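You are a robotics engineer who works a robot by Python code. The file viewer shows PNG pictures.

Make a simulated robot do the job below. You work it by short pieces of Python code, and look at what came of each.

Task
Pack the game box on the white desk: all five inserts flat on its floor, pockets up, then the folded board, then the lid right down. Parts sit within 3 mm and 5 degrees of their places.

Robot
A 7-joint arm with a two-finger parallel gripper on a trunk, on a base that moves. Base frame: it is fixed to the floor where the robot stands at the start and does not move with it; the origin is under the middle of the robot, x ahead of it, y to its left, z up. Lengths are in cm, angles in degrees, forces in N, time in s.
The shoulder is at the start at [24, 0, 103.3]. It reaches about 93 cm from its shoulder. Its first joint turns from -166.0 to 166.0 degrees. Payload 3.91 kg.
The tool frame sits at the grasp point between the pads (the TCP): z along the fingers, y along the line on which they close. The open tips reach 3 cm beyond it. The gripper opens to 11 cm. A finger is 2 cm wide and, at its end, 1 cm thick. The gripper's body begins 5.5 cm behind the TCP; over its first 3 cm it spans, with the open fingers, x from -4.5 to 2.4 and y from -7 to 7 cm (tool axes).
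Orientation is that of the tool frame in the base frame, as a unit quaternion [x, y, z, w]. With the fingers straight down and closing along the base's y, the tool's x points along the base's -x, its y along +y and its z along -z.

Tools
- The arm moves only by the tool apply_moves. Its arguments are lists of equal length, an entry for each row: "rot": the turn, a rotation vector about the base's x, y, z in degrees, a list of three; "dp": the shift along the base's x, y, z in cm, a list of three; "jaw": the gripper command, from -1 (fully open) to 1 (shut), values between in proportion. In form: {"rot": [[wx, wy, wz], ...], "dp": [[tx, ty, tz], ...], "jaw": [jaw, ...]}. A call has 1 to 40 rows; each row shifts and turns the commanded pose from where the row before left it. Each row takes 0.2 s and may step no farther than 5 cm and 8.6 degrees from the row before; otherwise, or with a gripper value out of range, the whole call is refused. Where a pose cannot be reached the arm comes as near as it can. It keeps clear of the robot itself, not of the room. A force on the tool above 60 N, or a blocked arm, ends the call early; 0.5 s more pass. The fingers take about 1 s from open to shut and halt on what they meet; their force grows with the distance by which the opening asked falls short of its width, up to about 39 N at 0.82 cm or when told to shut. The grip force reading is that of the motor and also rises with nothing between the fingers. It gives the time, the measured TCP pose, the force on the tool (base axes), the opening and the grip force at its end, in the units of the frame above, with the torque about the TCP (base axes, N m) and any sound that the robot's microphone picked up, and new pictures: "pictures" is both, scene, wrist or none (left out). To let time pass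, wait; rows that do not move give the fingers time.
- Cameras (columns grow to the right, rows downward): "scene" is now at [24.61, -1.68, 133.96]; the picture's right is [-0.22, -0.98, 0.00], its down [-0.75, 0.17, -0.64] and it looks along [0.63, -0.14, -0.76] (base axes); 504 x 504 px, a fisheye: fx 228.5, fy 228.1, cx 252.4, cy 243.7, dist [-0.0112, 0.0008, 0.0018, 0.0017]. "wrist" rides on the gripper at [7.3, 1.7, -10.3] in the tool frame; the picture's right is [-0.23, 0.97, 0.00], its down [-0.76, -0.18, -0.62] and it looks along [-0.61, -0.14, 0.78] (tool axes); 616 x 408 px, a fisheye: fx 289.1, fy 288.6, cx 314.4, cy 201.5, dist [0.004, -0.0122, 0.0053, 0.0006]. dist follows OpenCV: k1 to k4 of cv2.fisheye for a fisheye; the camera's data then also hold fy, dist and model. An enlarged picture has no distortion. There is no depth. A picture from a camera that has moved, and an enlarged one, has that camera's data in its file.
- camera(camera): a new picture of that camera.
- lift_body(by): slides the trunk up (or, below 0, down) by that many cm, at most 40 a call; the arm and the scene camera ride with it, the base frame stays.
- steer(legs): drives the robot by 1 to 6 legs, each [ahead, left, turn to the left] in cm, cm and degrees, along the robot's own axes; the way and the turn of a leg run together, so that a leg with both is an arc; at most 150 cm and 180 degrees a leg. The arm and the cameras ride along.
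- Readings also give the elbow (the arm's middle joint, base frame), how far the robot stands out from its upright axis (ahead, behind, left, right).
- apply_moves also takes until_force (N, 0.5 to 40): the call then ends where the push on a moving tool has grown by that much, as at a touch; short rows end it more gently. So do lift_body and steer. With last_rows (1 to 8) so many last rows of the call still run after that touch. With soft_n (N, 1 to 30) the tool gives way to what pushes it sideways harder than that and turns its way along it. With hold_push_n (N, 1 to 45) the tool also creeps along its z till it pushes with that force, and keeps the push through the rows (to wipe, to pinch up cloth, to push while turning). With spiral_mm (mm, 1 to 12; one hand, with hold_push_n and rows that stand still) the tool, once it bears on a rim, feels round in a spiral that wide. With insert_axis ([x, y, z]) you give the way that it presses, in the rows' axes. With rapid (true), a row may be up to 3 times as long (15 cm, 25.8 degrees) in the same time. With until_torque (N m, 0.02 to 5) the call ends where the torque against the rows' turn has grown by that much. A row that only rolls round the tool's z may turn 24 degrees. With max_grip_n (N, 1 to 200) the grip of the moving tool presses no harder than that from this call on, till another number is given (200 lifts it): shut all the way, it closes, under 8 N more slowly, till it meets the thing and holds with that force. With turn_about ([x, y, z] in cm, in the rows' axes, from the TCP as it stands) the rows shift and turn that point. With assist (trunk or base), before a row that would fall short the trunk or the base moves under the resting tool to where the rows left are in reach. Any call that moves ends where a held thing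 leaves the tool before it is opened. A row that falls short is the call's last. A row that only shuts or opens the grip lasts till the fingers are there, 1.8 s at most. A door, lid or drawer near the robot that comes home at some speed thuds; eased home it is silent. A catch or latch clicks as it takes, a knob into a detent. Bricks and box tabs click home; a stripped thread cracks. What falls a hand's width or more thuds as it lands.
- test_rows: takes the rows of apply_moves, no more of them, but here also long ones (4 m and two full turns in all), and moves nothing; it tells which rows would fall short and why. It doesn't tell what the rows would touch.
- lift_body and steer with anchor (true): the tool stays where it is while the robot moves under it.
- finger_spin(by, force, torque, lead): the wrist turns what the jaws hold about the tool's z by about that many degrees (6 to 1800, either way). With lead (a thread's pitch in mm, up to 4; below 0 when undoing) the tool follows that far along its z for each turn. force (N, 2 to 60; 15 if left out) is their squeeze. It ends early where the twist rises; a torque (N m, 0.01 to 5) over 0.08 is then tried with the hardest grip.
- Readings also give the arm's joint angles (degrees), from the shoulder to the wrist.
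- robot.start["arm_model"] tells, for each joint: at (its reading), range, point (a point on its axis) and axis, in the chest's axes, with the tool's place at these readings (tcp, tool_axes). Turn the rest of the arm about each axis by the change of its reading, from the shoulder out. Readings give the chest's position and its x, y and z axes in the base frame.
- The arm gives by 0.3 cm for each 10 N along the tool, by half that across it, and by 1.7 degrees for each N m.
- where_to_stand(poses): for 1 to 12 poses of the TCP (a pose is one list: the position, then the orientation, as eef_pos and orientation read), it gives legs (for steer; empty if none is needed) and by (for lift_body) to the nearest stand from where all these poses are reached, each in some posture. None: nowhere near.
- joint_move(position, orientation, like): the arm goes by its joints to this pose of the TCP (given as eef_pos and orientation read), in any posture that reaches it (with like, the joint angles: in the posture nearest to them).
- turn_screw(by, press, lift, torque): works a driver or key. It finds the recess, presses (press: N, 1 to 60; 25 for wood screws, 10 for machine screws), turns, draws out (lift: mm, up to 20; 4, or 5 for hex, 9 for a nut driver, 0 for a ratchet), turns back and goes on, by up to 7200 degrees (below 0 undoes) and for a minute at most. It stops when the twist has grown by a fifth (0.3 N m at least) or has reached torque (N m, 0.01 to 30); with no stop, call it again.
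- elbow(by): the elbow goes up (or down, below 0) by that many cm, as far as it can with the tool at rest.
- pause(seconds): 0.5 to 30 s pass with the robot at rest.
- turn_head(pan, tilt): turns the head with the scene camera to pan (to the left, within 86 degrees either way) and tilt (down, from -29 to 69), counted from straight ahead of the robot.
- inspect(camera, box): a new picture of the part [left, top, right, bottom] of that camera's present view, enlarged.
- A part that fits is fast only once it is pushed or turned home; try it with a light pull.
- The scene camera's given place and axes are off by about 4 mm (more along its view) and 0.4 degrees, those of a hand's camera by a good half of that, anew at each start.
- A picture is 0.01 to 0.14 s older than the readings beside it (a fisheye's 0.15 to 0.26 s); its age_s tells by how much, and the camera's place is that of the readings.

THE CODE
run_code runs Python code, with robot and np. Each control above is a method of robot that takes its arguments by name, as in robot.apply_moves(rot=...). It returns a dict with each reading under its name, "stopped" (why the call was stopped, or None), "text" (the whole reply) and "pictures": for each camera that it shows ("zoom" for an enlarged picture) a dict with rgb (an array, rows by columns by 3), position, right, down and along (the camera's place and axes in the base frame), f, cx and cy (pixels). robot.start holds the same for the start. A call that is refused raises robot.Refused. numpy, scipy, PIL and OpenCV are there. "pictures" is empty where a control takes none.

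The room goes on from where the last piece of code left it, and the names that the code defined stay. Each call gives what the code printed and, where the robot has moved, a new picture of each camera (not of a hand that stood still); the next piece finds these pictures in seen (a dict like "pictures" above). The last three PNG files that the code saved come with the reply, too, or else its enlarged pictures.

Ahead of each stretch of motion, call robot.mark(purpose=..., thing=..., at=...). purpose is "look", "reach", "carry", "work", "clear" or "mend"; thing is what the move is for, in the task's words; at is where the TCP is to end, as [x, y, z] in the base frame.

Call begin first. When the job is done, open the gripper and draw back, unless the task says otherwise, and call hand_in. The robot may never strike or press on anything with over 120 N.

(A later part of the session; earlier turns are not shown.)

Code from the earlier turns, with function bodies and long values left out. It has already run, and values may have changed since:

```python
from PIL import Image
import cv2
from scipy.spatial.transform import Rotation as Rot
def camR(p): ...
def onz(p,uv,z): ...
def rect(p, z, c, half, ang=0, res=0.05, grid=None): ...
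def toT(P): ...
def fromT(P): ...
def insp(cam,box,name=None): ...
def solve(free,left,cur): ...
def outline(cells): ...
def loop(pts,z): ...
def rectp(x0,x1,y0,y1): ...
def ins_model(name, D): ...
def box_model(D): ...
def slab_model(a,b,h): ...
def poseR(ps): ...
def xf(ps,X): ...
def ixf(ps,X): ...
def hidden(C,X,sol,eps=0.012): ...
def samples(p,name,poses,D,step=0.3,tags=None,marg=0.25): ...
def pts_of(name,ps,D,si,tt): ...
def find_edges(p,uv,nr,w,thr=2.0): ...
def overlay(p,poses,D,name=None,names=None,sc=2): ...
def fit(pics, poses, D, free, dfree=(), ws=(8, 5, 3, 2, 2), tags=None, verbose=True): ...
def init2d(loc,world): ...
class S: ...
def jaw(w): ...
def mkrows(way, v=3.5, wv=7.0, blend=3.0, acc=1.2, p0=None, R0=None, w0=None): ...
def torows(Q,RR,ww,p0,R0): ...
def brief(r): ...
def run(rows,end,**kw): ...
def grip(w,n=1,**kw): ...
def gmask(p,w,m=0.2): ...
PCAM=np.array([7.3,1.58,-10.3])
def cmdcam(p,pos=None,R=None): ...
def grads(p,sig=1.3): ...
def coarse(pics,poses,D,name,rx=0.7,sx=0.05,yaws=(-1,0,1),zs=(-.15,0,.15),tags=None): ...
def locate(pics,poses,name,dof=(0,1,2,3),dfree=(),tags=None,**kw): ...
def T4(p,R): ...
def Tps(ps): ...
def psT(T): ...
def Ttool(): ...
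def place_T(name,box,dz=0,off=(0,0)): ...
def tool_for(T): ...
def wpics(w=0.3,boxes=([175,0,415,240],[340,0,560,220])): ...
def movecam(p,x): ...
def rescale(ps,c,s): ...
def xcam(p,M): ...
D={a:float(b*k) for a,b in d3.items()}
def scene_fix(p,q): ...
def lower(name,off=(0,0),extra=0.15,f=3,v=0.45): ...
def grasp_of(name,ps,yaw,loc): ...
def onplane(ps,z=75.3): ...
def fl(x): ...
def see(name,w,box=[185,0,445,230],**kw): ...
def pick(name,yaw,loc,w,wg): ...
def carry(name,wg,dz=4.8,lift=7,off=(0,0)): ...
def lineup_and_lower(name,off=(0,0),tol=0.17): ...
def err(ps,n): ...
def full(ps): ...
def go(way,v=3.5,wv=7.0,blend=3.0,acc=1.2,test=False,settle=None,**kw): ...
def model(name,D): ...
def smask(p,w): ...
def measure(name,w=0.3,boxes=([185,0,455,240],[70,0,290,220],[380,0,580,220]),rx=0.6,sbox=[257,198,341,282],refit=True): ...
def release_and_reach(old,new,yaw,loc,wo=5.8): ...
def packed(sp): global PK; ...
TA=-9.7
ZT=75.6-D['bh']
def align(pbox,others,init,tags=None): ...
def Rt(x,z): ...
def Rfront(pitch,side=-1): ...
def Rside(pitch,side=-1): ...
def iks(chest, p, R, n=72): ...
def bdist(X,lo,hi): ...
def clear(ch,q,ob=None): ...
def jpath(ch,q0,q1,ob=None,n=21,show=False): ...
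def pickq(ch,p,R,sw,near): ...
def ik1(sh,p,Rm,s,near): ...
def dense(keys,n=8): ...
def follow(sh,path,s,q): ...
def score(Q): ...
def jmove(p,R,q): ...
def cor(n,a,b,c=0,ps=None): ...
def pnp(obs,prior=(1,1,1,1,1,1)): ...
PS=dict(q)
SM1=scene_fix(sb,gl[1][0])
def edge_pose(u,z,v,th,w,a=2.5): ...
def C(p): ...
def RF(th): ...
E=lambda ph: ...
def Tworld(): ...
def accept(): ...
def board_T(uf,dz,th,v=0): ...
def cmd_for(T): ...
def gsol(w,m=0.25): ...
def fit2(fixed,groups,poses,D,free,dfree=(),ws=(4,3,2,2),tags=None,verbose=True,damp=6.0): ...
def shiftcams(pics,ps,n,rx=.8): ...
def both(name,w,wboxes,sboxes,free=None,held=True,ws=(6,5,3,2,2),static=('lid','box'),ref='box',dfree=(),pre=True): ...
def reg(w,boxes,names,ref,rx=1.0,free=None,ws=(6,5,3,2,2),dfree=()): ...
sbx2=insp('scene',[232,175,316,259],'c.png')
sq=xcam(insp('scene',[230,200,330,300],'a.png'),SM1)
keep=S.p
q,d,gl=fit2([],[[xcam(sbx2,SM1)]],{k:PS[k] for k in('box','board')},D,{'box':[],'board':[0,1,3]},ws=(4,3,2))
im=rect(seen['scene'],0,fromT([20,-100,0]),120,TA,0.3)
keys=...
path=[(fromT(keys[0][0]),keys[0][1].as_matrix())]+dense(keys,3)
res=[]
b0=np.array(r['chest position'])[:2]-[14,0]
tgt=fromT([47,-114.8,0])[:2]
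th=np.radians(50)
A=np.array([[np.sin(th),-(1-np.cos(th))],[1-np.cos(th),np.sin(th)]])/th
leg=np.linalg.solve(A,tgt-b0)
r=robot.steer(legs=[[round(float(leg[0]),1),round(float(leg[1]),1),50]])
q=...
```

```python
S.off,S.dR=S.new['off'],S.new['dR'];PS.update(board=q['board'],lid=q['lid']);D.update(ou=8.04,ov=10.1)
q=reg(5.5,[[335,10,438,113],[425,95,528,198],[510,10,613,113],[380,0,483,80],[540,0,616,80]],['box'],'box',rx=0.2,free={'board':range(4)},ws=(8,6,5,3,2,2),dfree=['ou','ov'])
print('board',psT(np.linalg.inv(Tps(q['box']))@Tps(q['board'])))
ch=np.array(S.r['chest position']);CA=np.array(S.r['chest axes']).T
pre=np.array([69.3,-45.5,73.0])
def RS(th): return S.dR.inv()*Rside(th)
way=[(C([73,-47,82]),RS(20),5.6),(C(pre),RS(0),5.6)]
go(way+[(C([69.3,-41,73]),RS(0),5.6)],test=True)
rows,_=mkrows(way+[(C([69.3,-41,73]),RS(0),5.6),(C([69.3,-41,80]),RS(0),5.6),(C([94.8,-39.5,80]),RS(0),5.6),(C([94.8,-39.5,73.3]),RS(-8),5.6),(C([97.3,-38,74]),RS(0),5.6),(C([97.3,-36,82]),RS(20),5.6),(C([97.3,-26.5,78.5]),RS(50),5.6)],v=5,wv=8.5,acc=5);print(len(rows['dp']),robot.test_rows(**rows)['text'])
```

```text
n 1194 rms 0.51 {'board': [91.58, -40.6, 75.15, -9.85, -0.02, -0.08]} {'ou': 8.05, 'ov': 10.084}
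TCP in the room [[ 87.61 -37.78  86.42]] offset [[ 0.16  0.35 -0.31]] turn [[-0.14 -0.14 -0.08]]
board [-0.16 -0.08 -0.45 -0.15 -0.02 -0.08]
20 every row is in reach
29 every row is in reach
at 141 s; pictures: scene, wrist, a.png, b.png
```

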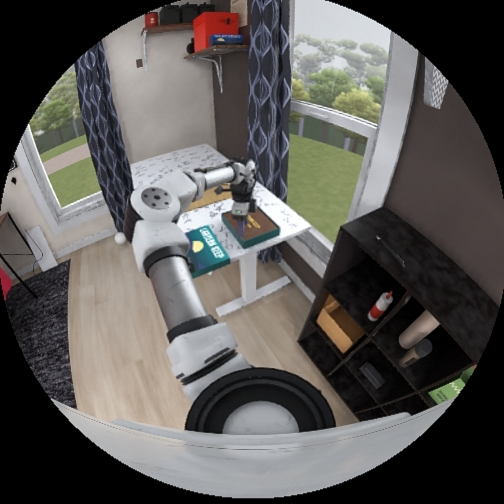

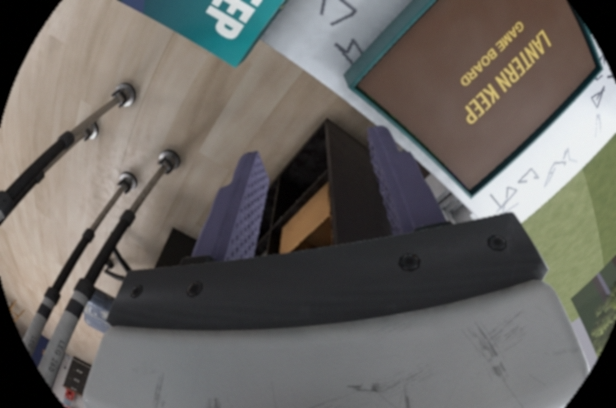

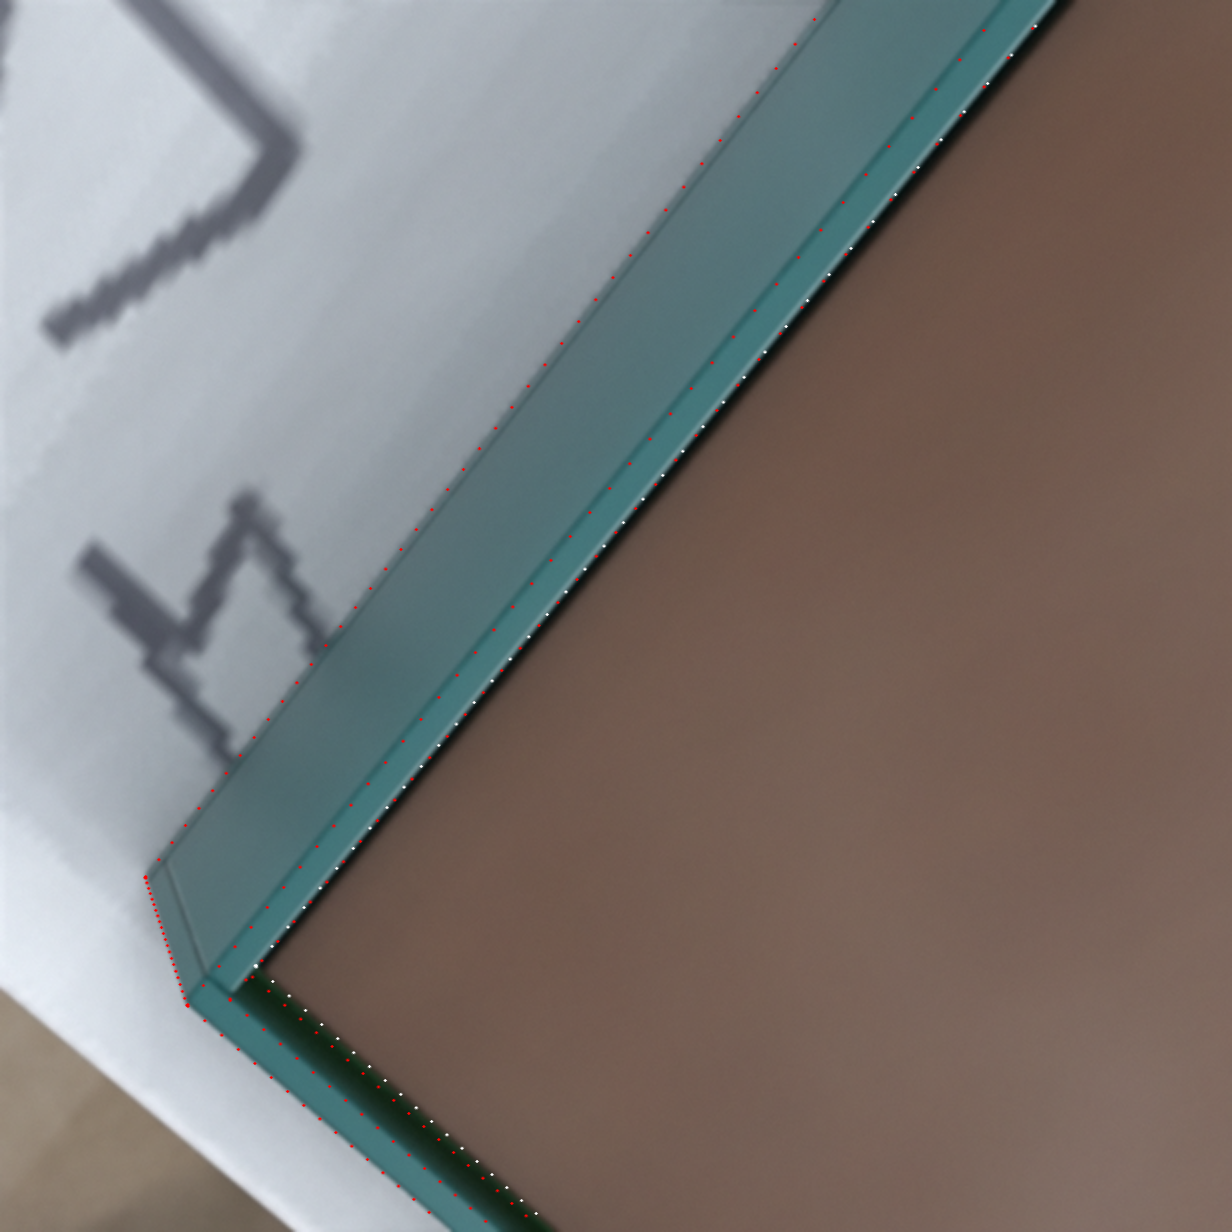

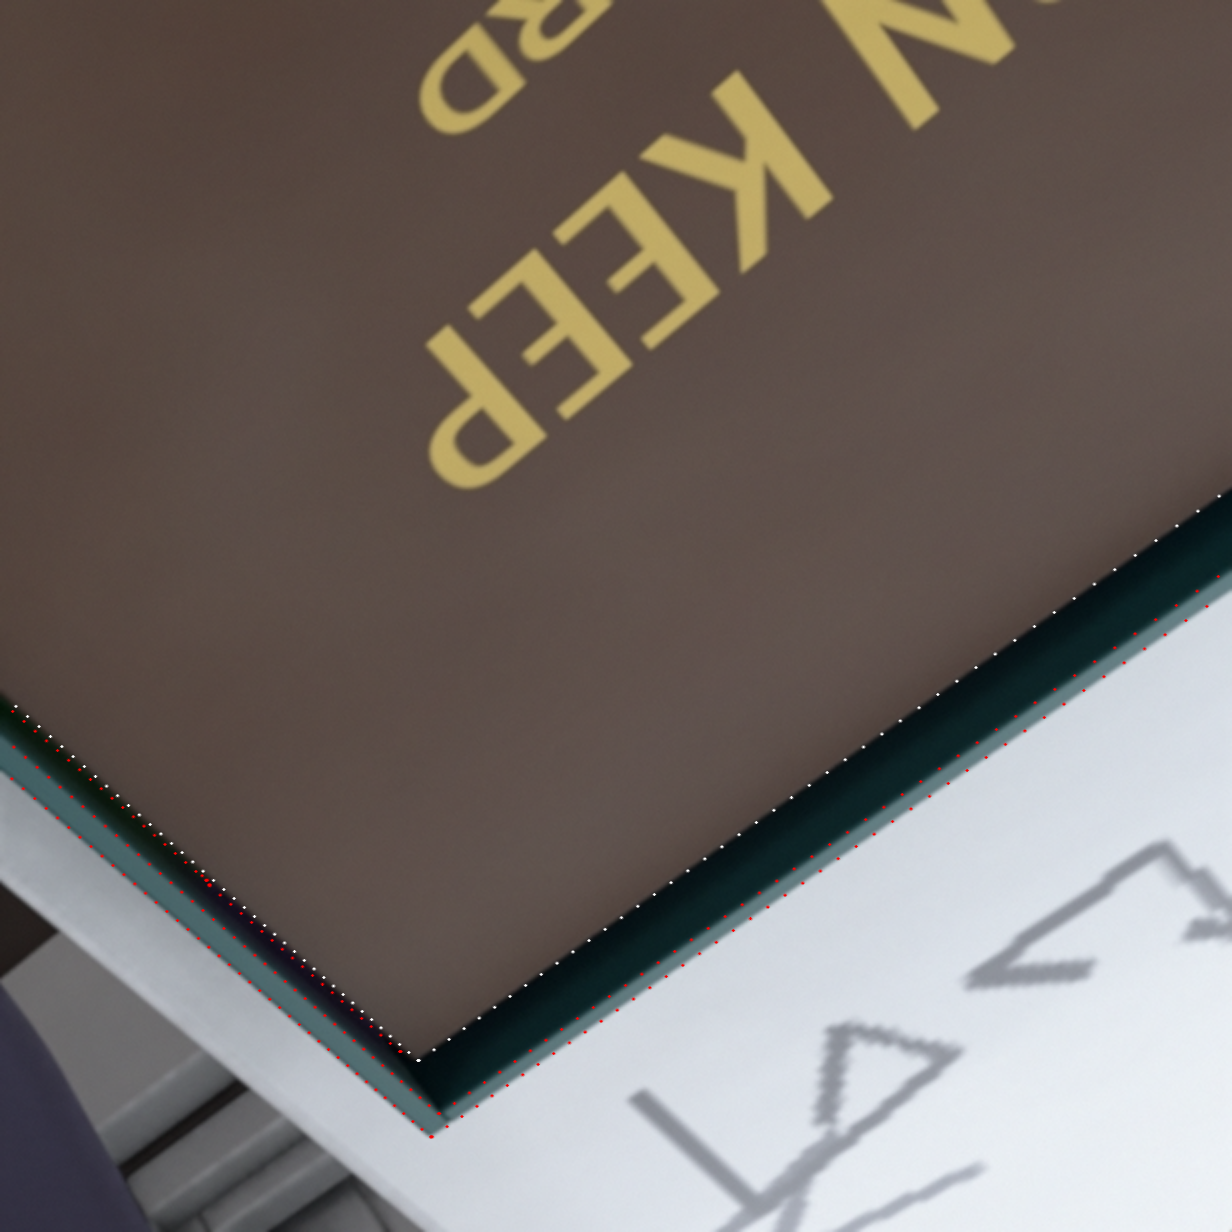

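```python
D.update(ou=8.0,ov=10.08);PS['board']=psT(Tps(PS['box'])@Tps([-0.1,-0.08,-0.43,-0.15,0,0]))
S.off=np.array([0.2,0.4,0.0])
way=[(C([73,-47,82]),RS(20),5.6),(C(pre),RS(0),5.6)]
r=go(way,v=3,acc=0.9,blend=4)
s11=insp('scene',[205,185,289,269],'c.png');s11b=insp('scene',[165,215,249,299])
q=reg(5.6,[[180,0,440,230]],['lid','box','board'],'lid',rx=1.0,ws=(10,8,5,3,2,2))
```

```text
t 145.3 stop: None | pos [60.32, -56.63, 73.1] err [-0.06  0.26  0.1 ] rot err [-0.17  0.17  0.18] 
   F [0.0, -0.6, -0.8] M [-0.02, 0.02, -0.02] w 5.53 gf 0.1 q [-70.1, 77.8, 136.7, 119.5, 36.0, -94.8, -30.8] elbow [27.4, -72.01, 93.3] {"joints allow a turn about the tool's z of": [220.0, -190.0]}
n 484 rms 0.57 {} {}
TCP in the room [[ 69.54 -45.    73.29]] offset [[0.44 0.9  0.29]] turn [[-0.2  -0.12 -0.38]]
at 145 s; pictures: scene, wrist, c.png, a.png
```

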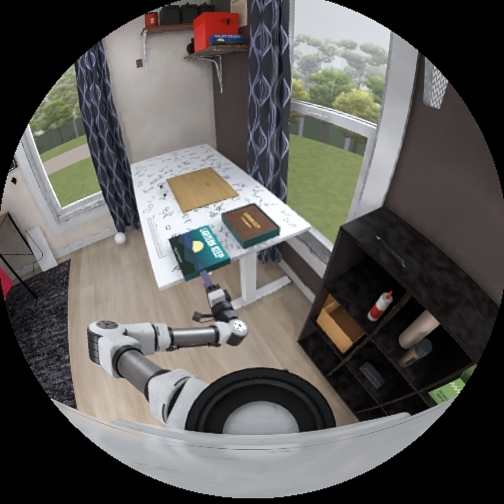

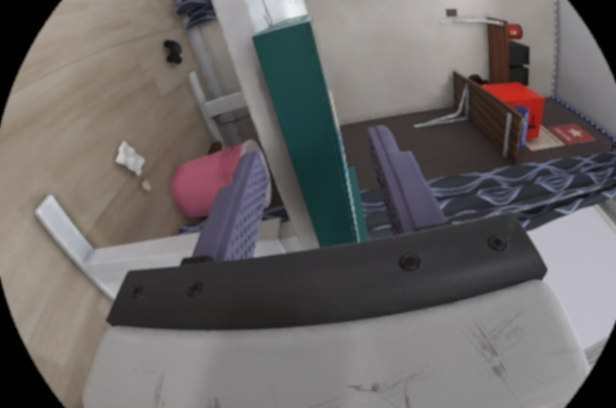

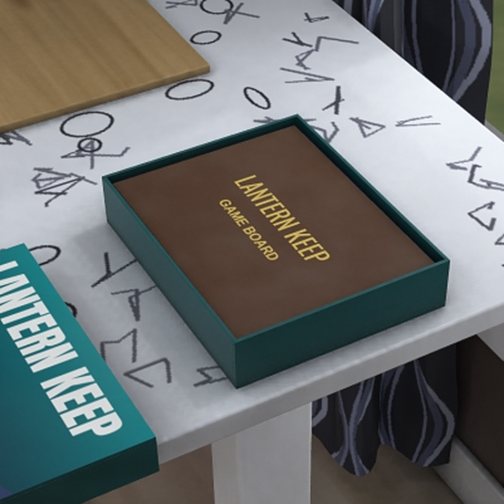

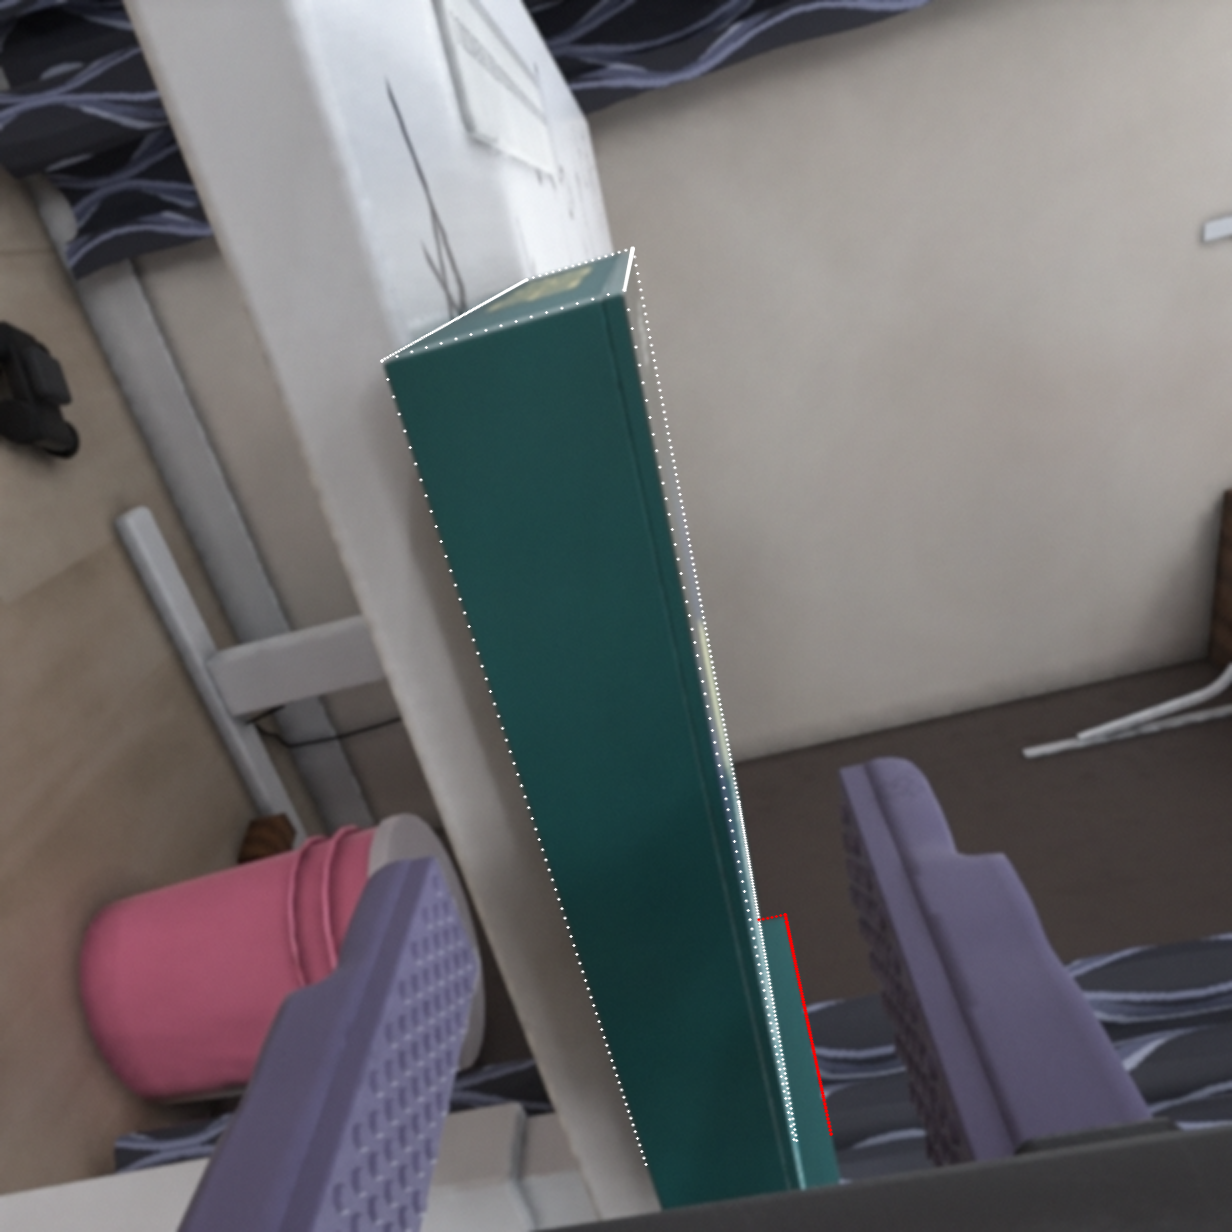

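```python
S.off,S.dR=S.new['off'],S.new['dR']
x2=pnp([(s11,cor('box',-1,1),(101,176)),(s11,cor('box',1,1),(298,114)),(s11,cor('box',1,-1),(451,260)),(s11,cor('box',-1,-1),(234,344)),(s11,cor('box',-1,-1,1),(236,388)),(s11,cor('lid',1,-1),(156,436)),(s11,cor('lid',1,1),(22,243))])
q,d,gl=fit2([],[[movecam(s11,x2),movecam(s11b,x2)],S.gl[0]],PS,D,{'lid':[0,1,2,3],'box':[],'board':[]},dfree=['lu','lv','lh'],ws=(5,3,2,2))
SM1=scene_fix(s11,gl[0][0]);PS['lid']=q['lid'];lc=toT(q['lid'][:3])[0];print(lc);overlay(gl[0][1],q,d,'c.png');dl=d
vR=lc[1]-d['lv'];pg=np.array([lc[0]-2.6,vR+1.5-3,ZT+d['lh']/2+0.06]);print(pg)
Ry=Rot.from_euler('z',q['lid'][3]-TA,degrees=True)
r=go([(C(pg+[0,-2.2,0]),Ry*RS(0),5.5),(C(pg),Ry*RS(0),4.8)],v=0.5,acc=0.5,blend=0.5,until_force=4)
if not r['stopped']:
    r=grip(0,max_grip_n=30)
    S.hold=np.linalg.inv(Tworld())@Tps(PS['lid'])
    q=both('lid',3.2,[[180,0,440,230]],[[165,215,249,299],[205,185,289,269]],held=False,static=('box','board'),ref='lid')
```

```text
pnp [-0.55  0.99 -0.51  0.51 -0.43 -0.44] 1.5693234634920827
n 2167 rms 0.48 {'lid': [66.12, -39.88, 74.53, -9.81, 0.0, 0.0]} {'lu': 9.01, 'lv': 11.089, 'lh': 3.2}
[ 71.89 -28.17  74.53]
[ 69.29 -40.76  72.92]
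t 148.0 stop: None | pos [60.82, -52.53, 72.76] err [-0.03  0.14  0.13] rot err [-0.07 -0.26  0.02] 
   F [0.3, -0.5, 0.0] M [0.0, 0.0, 0.0] w 4.71 gf 0.0 q [-71.5, 75.6, 132.1, 113.3, 35.9, -87.1, -30.0] elbow [27.03, -72.54, 92.4] {"joints allow a turn about the tool's z of": [220.0, -190.0]}
t 149.3 stop: None | pos [60.81, -52.54, 72.75] err [-0.04  0.13  0.12] rot err [-0.07 -0.26  0.02] 
   F [0.4, 0.8, 0.0] M [0.03, -0.02, -0.01] w 3.24 gf 27.0 q [-71.5, 75.5, 132.1, 113.3, 36.0, -87.1, -30.0] elbow [27.03, -72.54, 92.4] {'mean force': [0.0, -0.06, 0.11], "joints allow a turn about the tool's z of": [220.0, -190.0]}
n 1883 rms 0.48 {'lid': [66.06, -40.02, 74.72, -9.82, 0.08, -0.19]} {}
TCP in the room [[ 69.3  -42.03  73.45]] offset [[ 0.45 -0.37  0.82]] turn [[-0.08 -0.43 -0.42]]
lid in box frame [-25.42  -3.81  -0.88  -0.12   0.08  -0.19]
in tool [-2.52  1.23 13.73] [0.31 0.03 0.4 ]
at 149 s; pictures: scene, wrist, c.png, a.png, b.png
```

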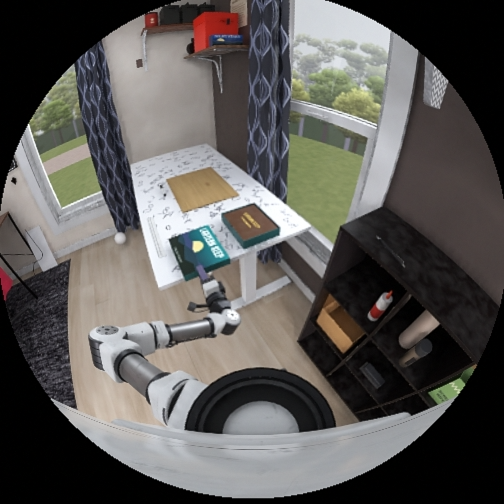

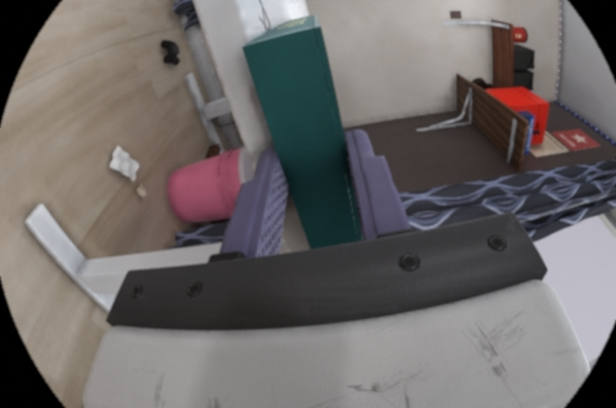

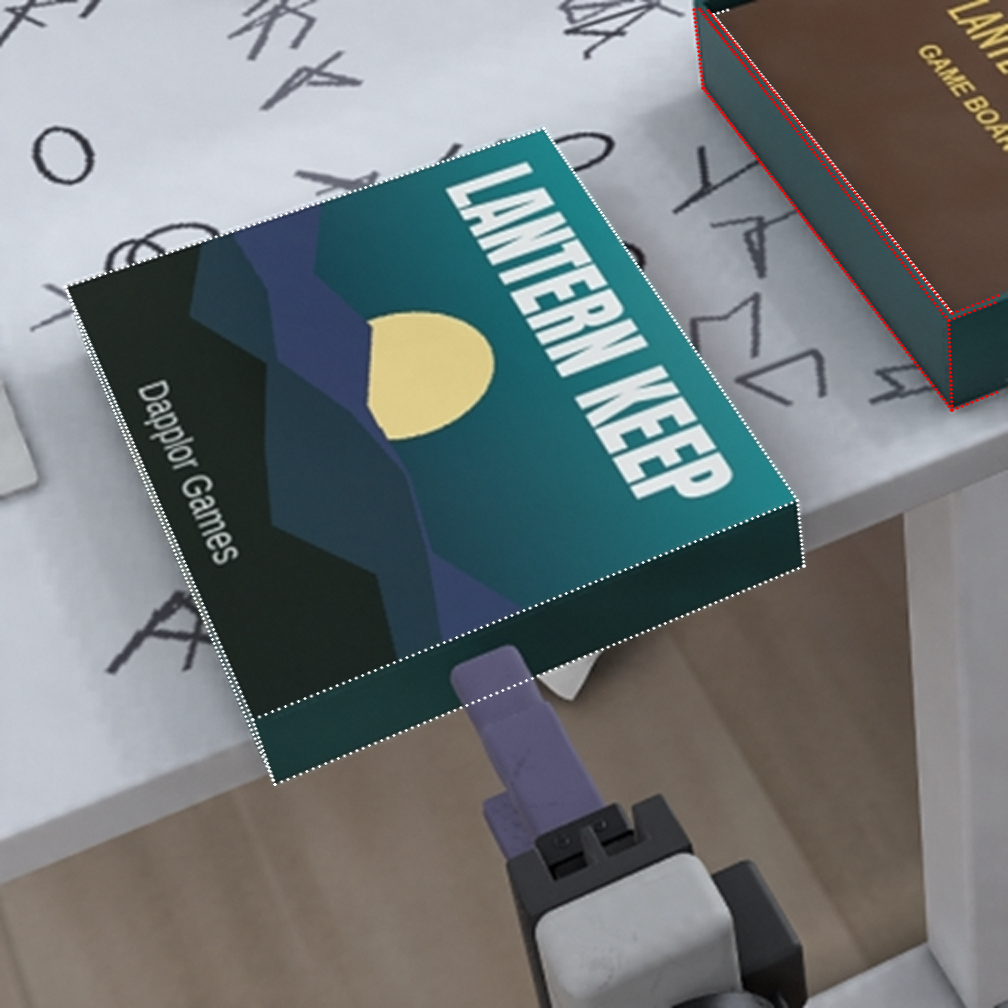

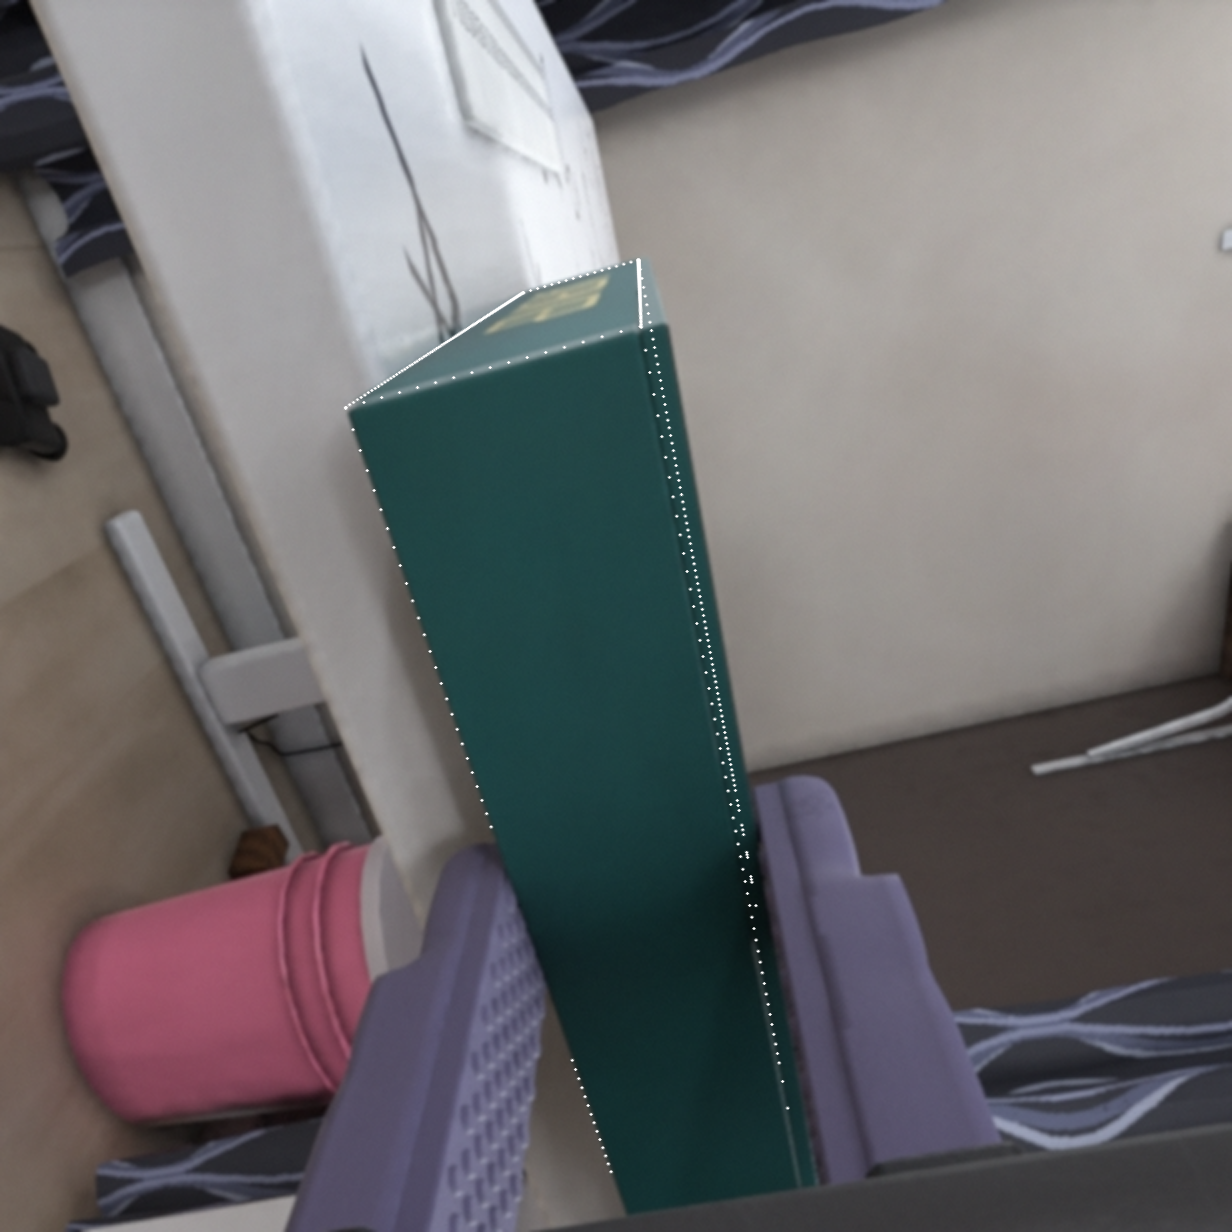

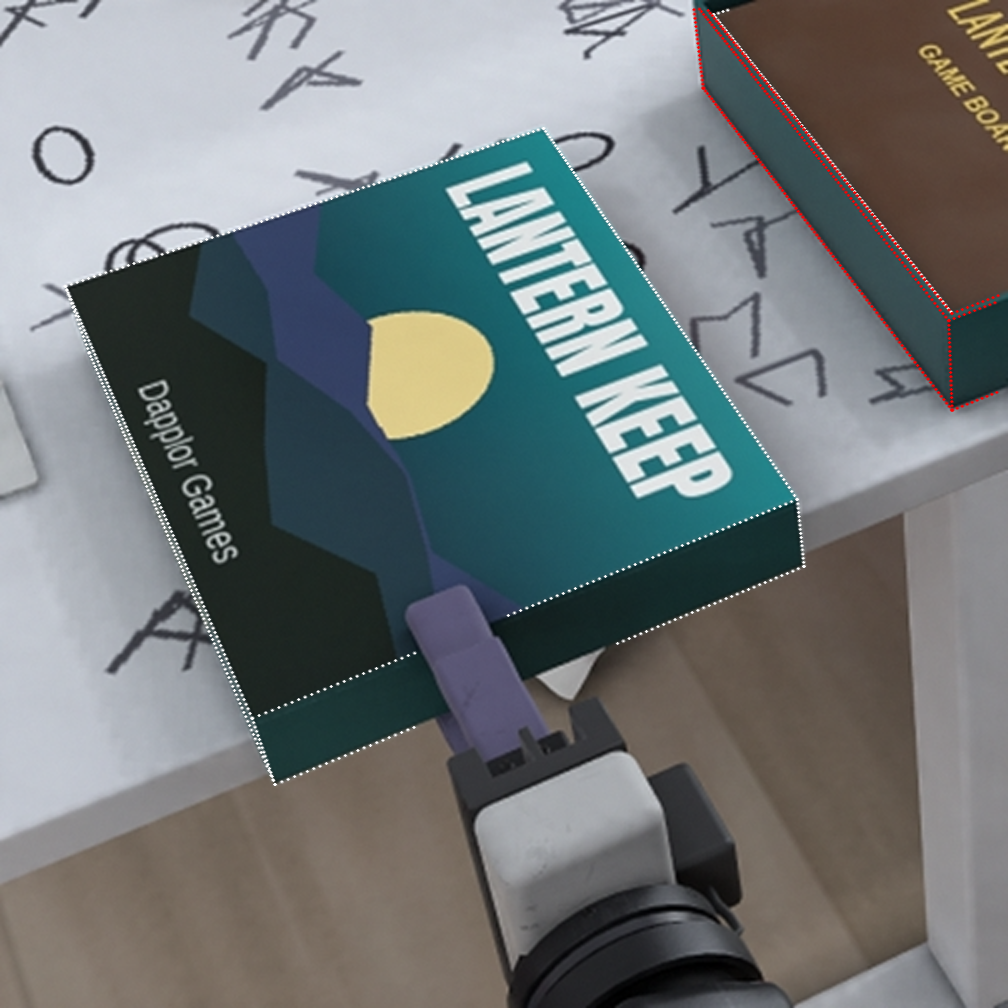

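```python
D.update(lu=9.0,lv=11.08,lh=3.24)
T=Tworld();wl=gmask(cmdcam(insp('wrist',[180,0,440,230]),T[:3,3],Rot.from_matrix(T[:3,:3])),3.24);wl2=gmask(cmdcam(insp('wrist',[230,0,340,100]),T[:3,3],Rot.from_matrix(T[:3,:3])),3.24)
x=pnp([(wl,cor('lid',-1,-1),(333.3,162.3)),(wl,cor('lid',-1,-1,1),(173.8,204.3)),(wl,cor('lid',-1,1),(324.8,128.8)),(wl,cor('lid',-1,1,1),(261.8,146.3))])
q,d,gl=fit2([],[[movecam(wl,x),movecam(wl2,x)]],PS,D,{'lid':[]},ws=(4,3,2,2),damp=1)
dR=Rot.from_matrix(camR(gl[0][0])@camR(wl).T);Rw=dR*Rot.from_matrix(T[:3,:3]);tw=gl[0][0]['position']-Rw.apply(PCAM)
S.hold=np.linalg.inv(T4(tw,Rw.as_matrix()))@Tps(PS['lid']);S.off=toT(tw-S.p)[0];S.dR=dR*S.dR
print(S.hold,S.off,toT(np.degrees(S.dR.as_rotvec())));overlay(gl[0][0],q,D,'a.png');overlay(gl[0][1],q,D,'b.png')
```

```text
pnp [ 0.03 -0.18 -0.11  0.28 -0.81  0.07] 1.8902727101064443
n 384 rms 0.43 {} {}
[[-1.   -0.   -0.01 -2.48]
 [-0.01 -0.01  1.    1.5 ]
 [-0.    1.    0.01 12.64]
 [ 0.    0.    0.    1.  ]] [0.56 0.86 0.3 ] [[ 0.18 -0.49 -0.32]]
at 149 s; pictures: a.png, b.png
```

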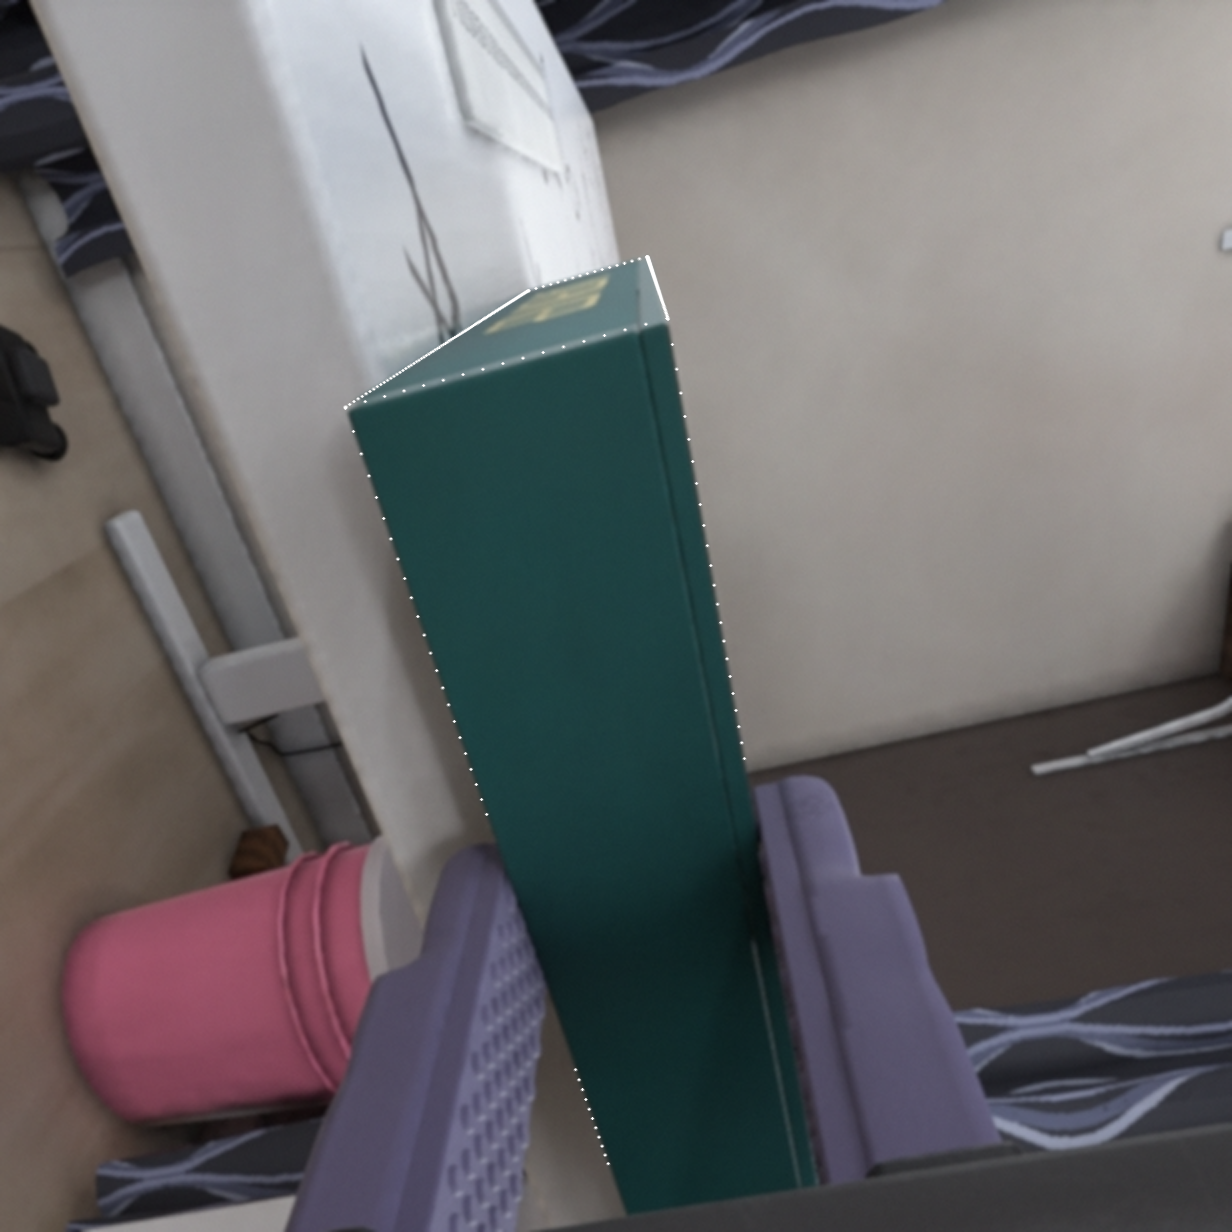

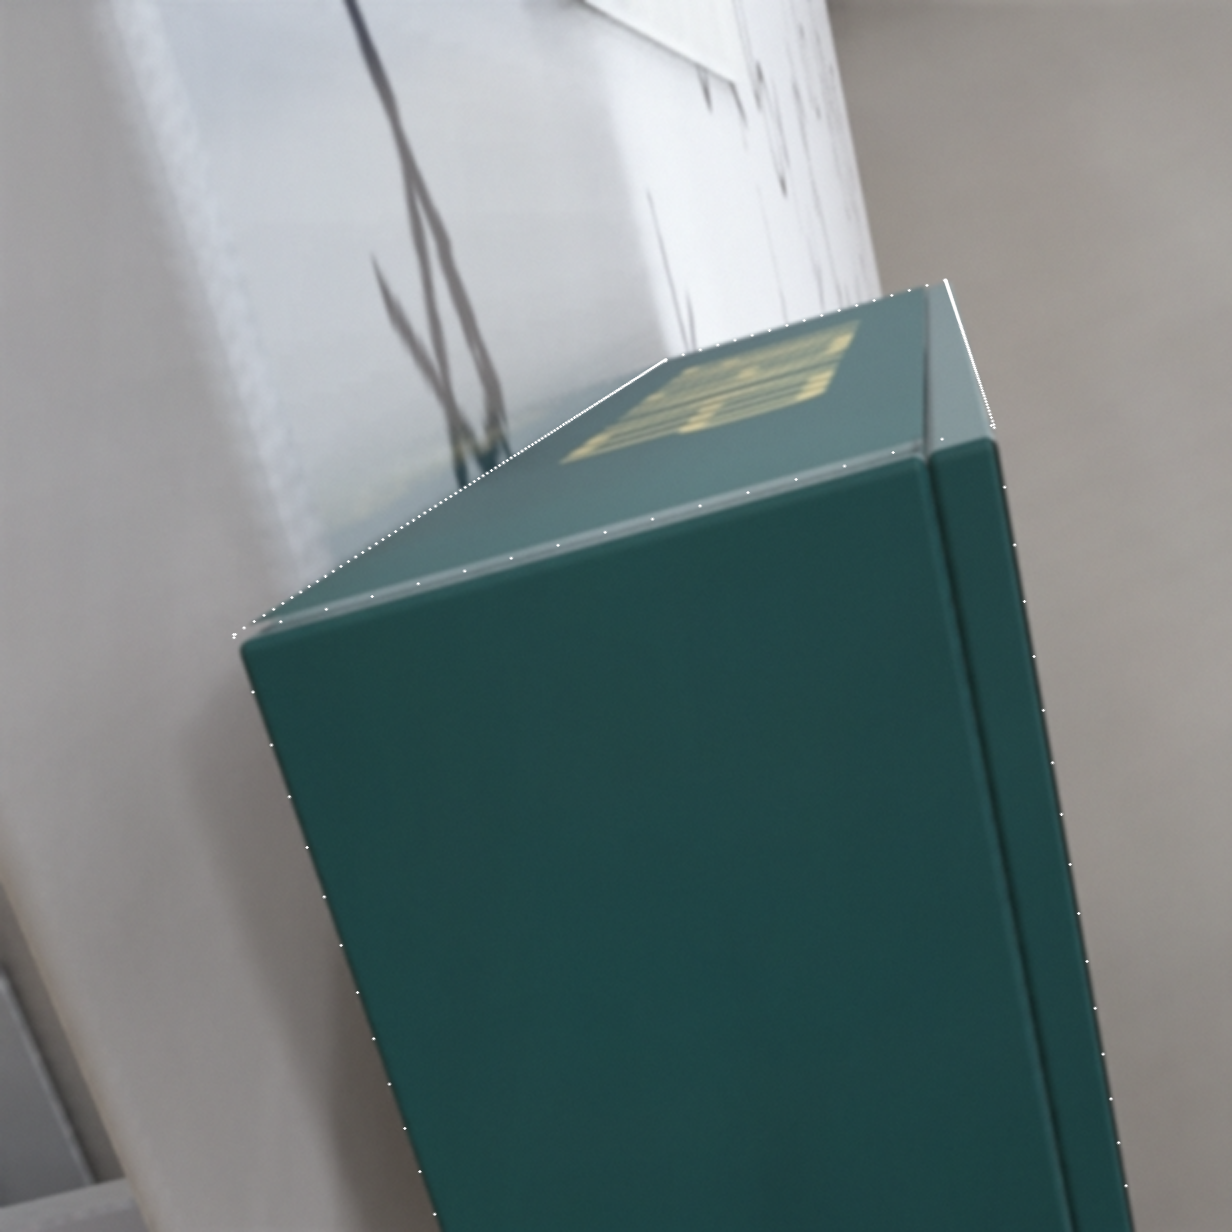

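```python
def lid_T(vL,zL,ph,u=0): return Tps(PS['box'])@Tps([u,vL,zL,0,0,ph])@Tps([0,-D['lv'],D['lh'],0,0,0])
p,R=cmd_for(lid_T(7.2,4.1,9.4));print(toT(p))
way=[(S.p+[0,0,7.3],S.R,0),(p+[0,0,2.4],R,0),(p,R,0)]
go(way+[(p-[0,0,4.3],R,0)],v=2.2,test=True)
robot.mark(purpose='carry',thing='lid',at=fl(p-[0,0,4.1]))
r=go(way,v=2.2,acc=0.5,blend=2.0)
wl=insp('wrist',[180,0,440,230],'a.png');sl=insp('scene',[212,190,296,274],'b.png')
```

```text
[[ 94.25 -41.84  77.15]]
21 every row is in reach
t 153.8 stop: None | pos [85.72, -56.93, 77.21] err [-0.14  0.19  0.06] rot err [-0.01 -0.04 -0.14] 
   F [0.7, 0.3, -0.9] M [-0.14, 0.05, -0.02] w 3.24 gf 26.2 q [-33.3, 66.6, 113.2, 90.6, 32.2, -99.4, -19.7] elbow [49.54, -70.8, 88.39] {"joints allow a turn about the tool's z of": [220.0, -170.0]}
at 154 s; pictures: scene, wrist, a.png, b.png
```

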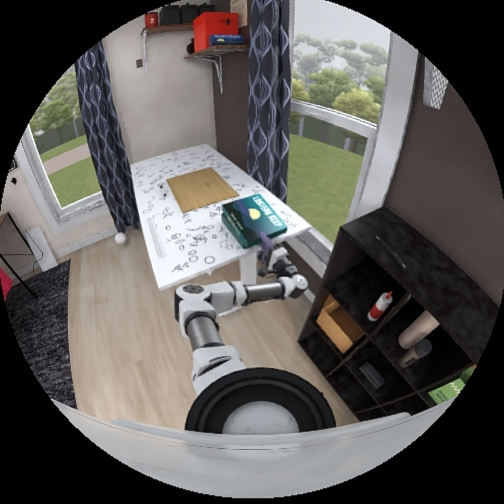

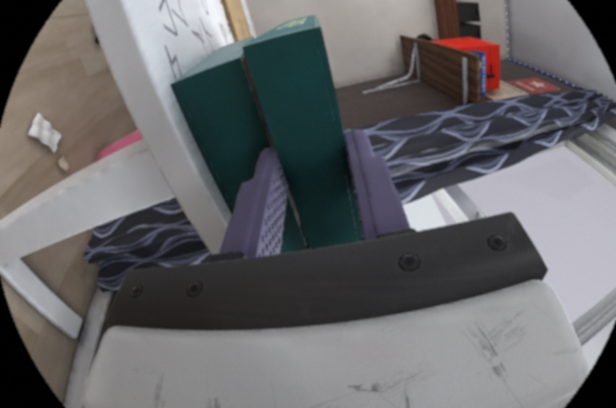

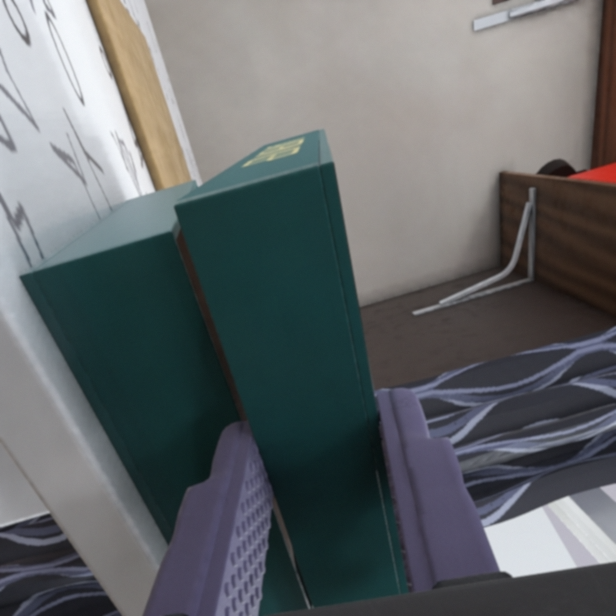

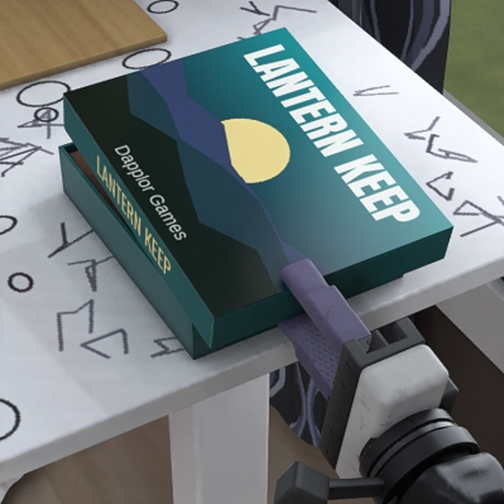

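```python
def lidmeas(pts=None,w=3.24,held=True,ws=(4,3,2,2),free=range(6),sbox=[212,190,296,274]):
    T=Tworld();Rw=Rot.from_matrix(T[:3,:3])
    wp=[gmask(cmdcam(insp('wrist',b),T[:3,3],Rw),w) for b in ([180,0,440,230],[165,0,335,120])]
    keep=S.p,S.R;S.p,S.R=T[:3,3],Rw
    try: sp=[smask(xcam(insp('scene',sbox),SM1),w)]
    finally: S.p,S.R=keep
    ps=dict(PS)
    if held: ps['lid']=psT(T@S.hold)
    if pts: x=pnp([(wp[0],X,uv) for X,uv in pts],prior=(2,2,2,3,3,3));w1=[movecam(p,x) for p in wp]
    else: w1,_=shiftcams(wp,ps,'box',0.4)
    if held: ps['lid']=psT(scene_fix(wp[0],w1[0])@T@S.hold)
    q,d,gl=fit2([],[w1,sp],ps,D,{'box':[],'lid':free},ws=ws,tags=['top','bot','vert'],damp=3)
    dR=Rot.from_matrix(camR(gl[0][0])@camR(wp[0]).T);tw=gl[0][0]['position']-(dR*Rw).apply(PCAM)
    print('TCP in the room',toT(tw),'offset',toT(tw-S.p),'turn',toT(np.degrees((dR*S.dR).as_rotvec())))
    print('lid in box frame',psT(np.linalg.inv(Tps(q['box']))@Tps(q['lid'])))
    for b in (1,-1): print('  left' if b>0 else '  right',[ixf(q['box'],cor('lid',a,b,1,q)) for a in (-1,1)])
    hold=np.linalg.inv(T4(tw,(dR*Rw).as_matrix()))@Tps(q['lid']);print('in tool',hold[:3,3],np.degrees(Rot.from_matrix(hold[:3,:3]@S.hold[:3,:3].T).as_rotvec()))
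    overlay(gl[0][1],q,d,'a.png',names=['box','lid']);overlay(gl[1][0],q,d,'b.png',names=['box','lid']);S.gl=gl
    S.new=dict(off=toT(tw-S.p)[0],dR=dR*S.dR,hold=hold);return q
q=lidmeas([(cor('box',-1,-1,1),(19,277)),(cor('box',-1,-1),(172,230)),(cor('box',-1,1),(193,180)),(cor('box',-1,1,1),(112,207))],ws=(7,5,4,3,2,2))
```

```text
pnp [-0.48 -0.06 -0.2   1.21  0.19 -0.07] 6.344342834232378
n 1267 rms 0.42 {'lid': [90.61, -44.9, 81.2, -9.94, 0.36, 9.25]} {}
TCP in the room [[ 94.35 -41.24  77.61]] offset [[0.1  0.6  0.46]] turn [[-0.03 -0.06 -0.54]]
lid in box frame [-0.39 -4.48  5.6  -0.24  0.36  9.25]
  left [array([-9.35,  7.02,  4.24]), array([8.65, 6.94, 4.13])]
  right [array([ -9.46, -14.86,   0.68]), array([  8.53, -14.93,   0.56])]
in tool [-2.48  1.5  12.68] [-0.06 -0.   -0.07]
at 154 s; pictures: a.png, b.png
```

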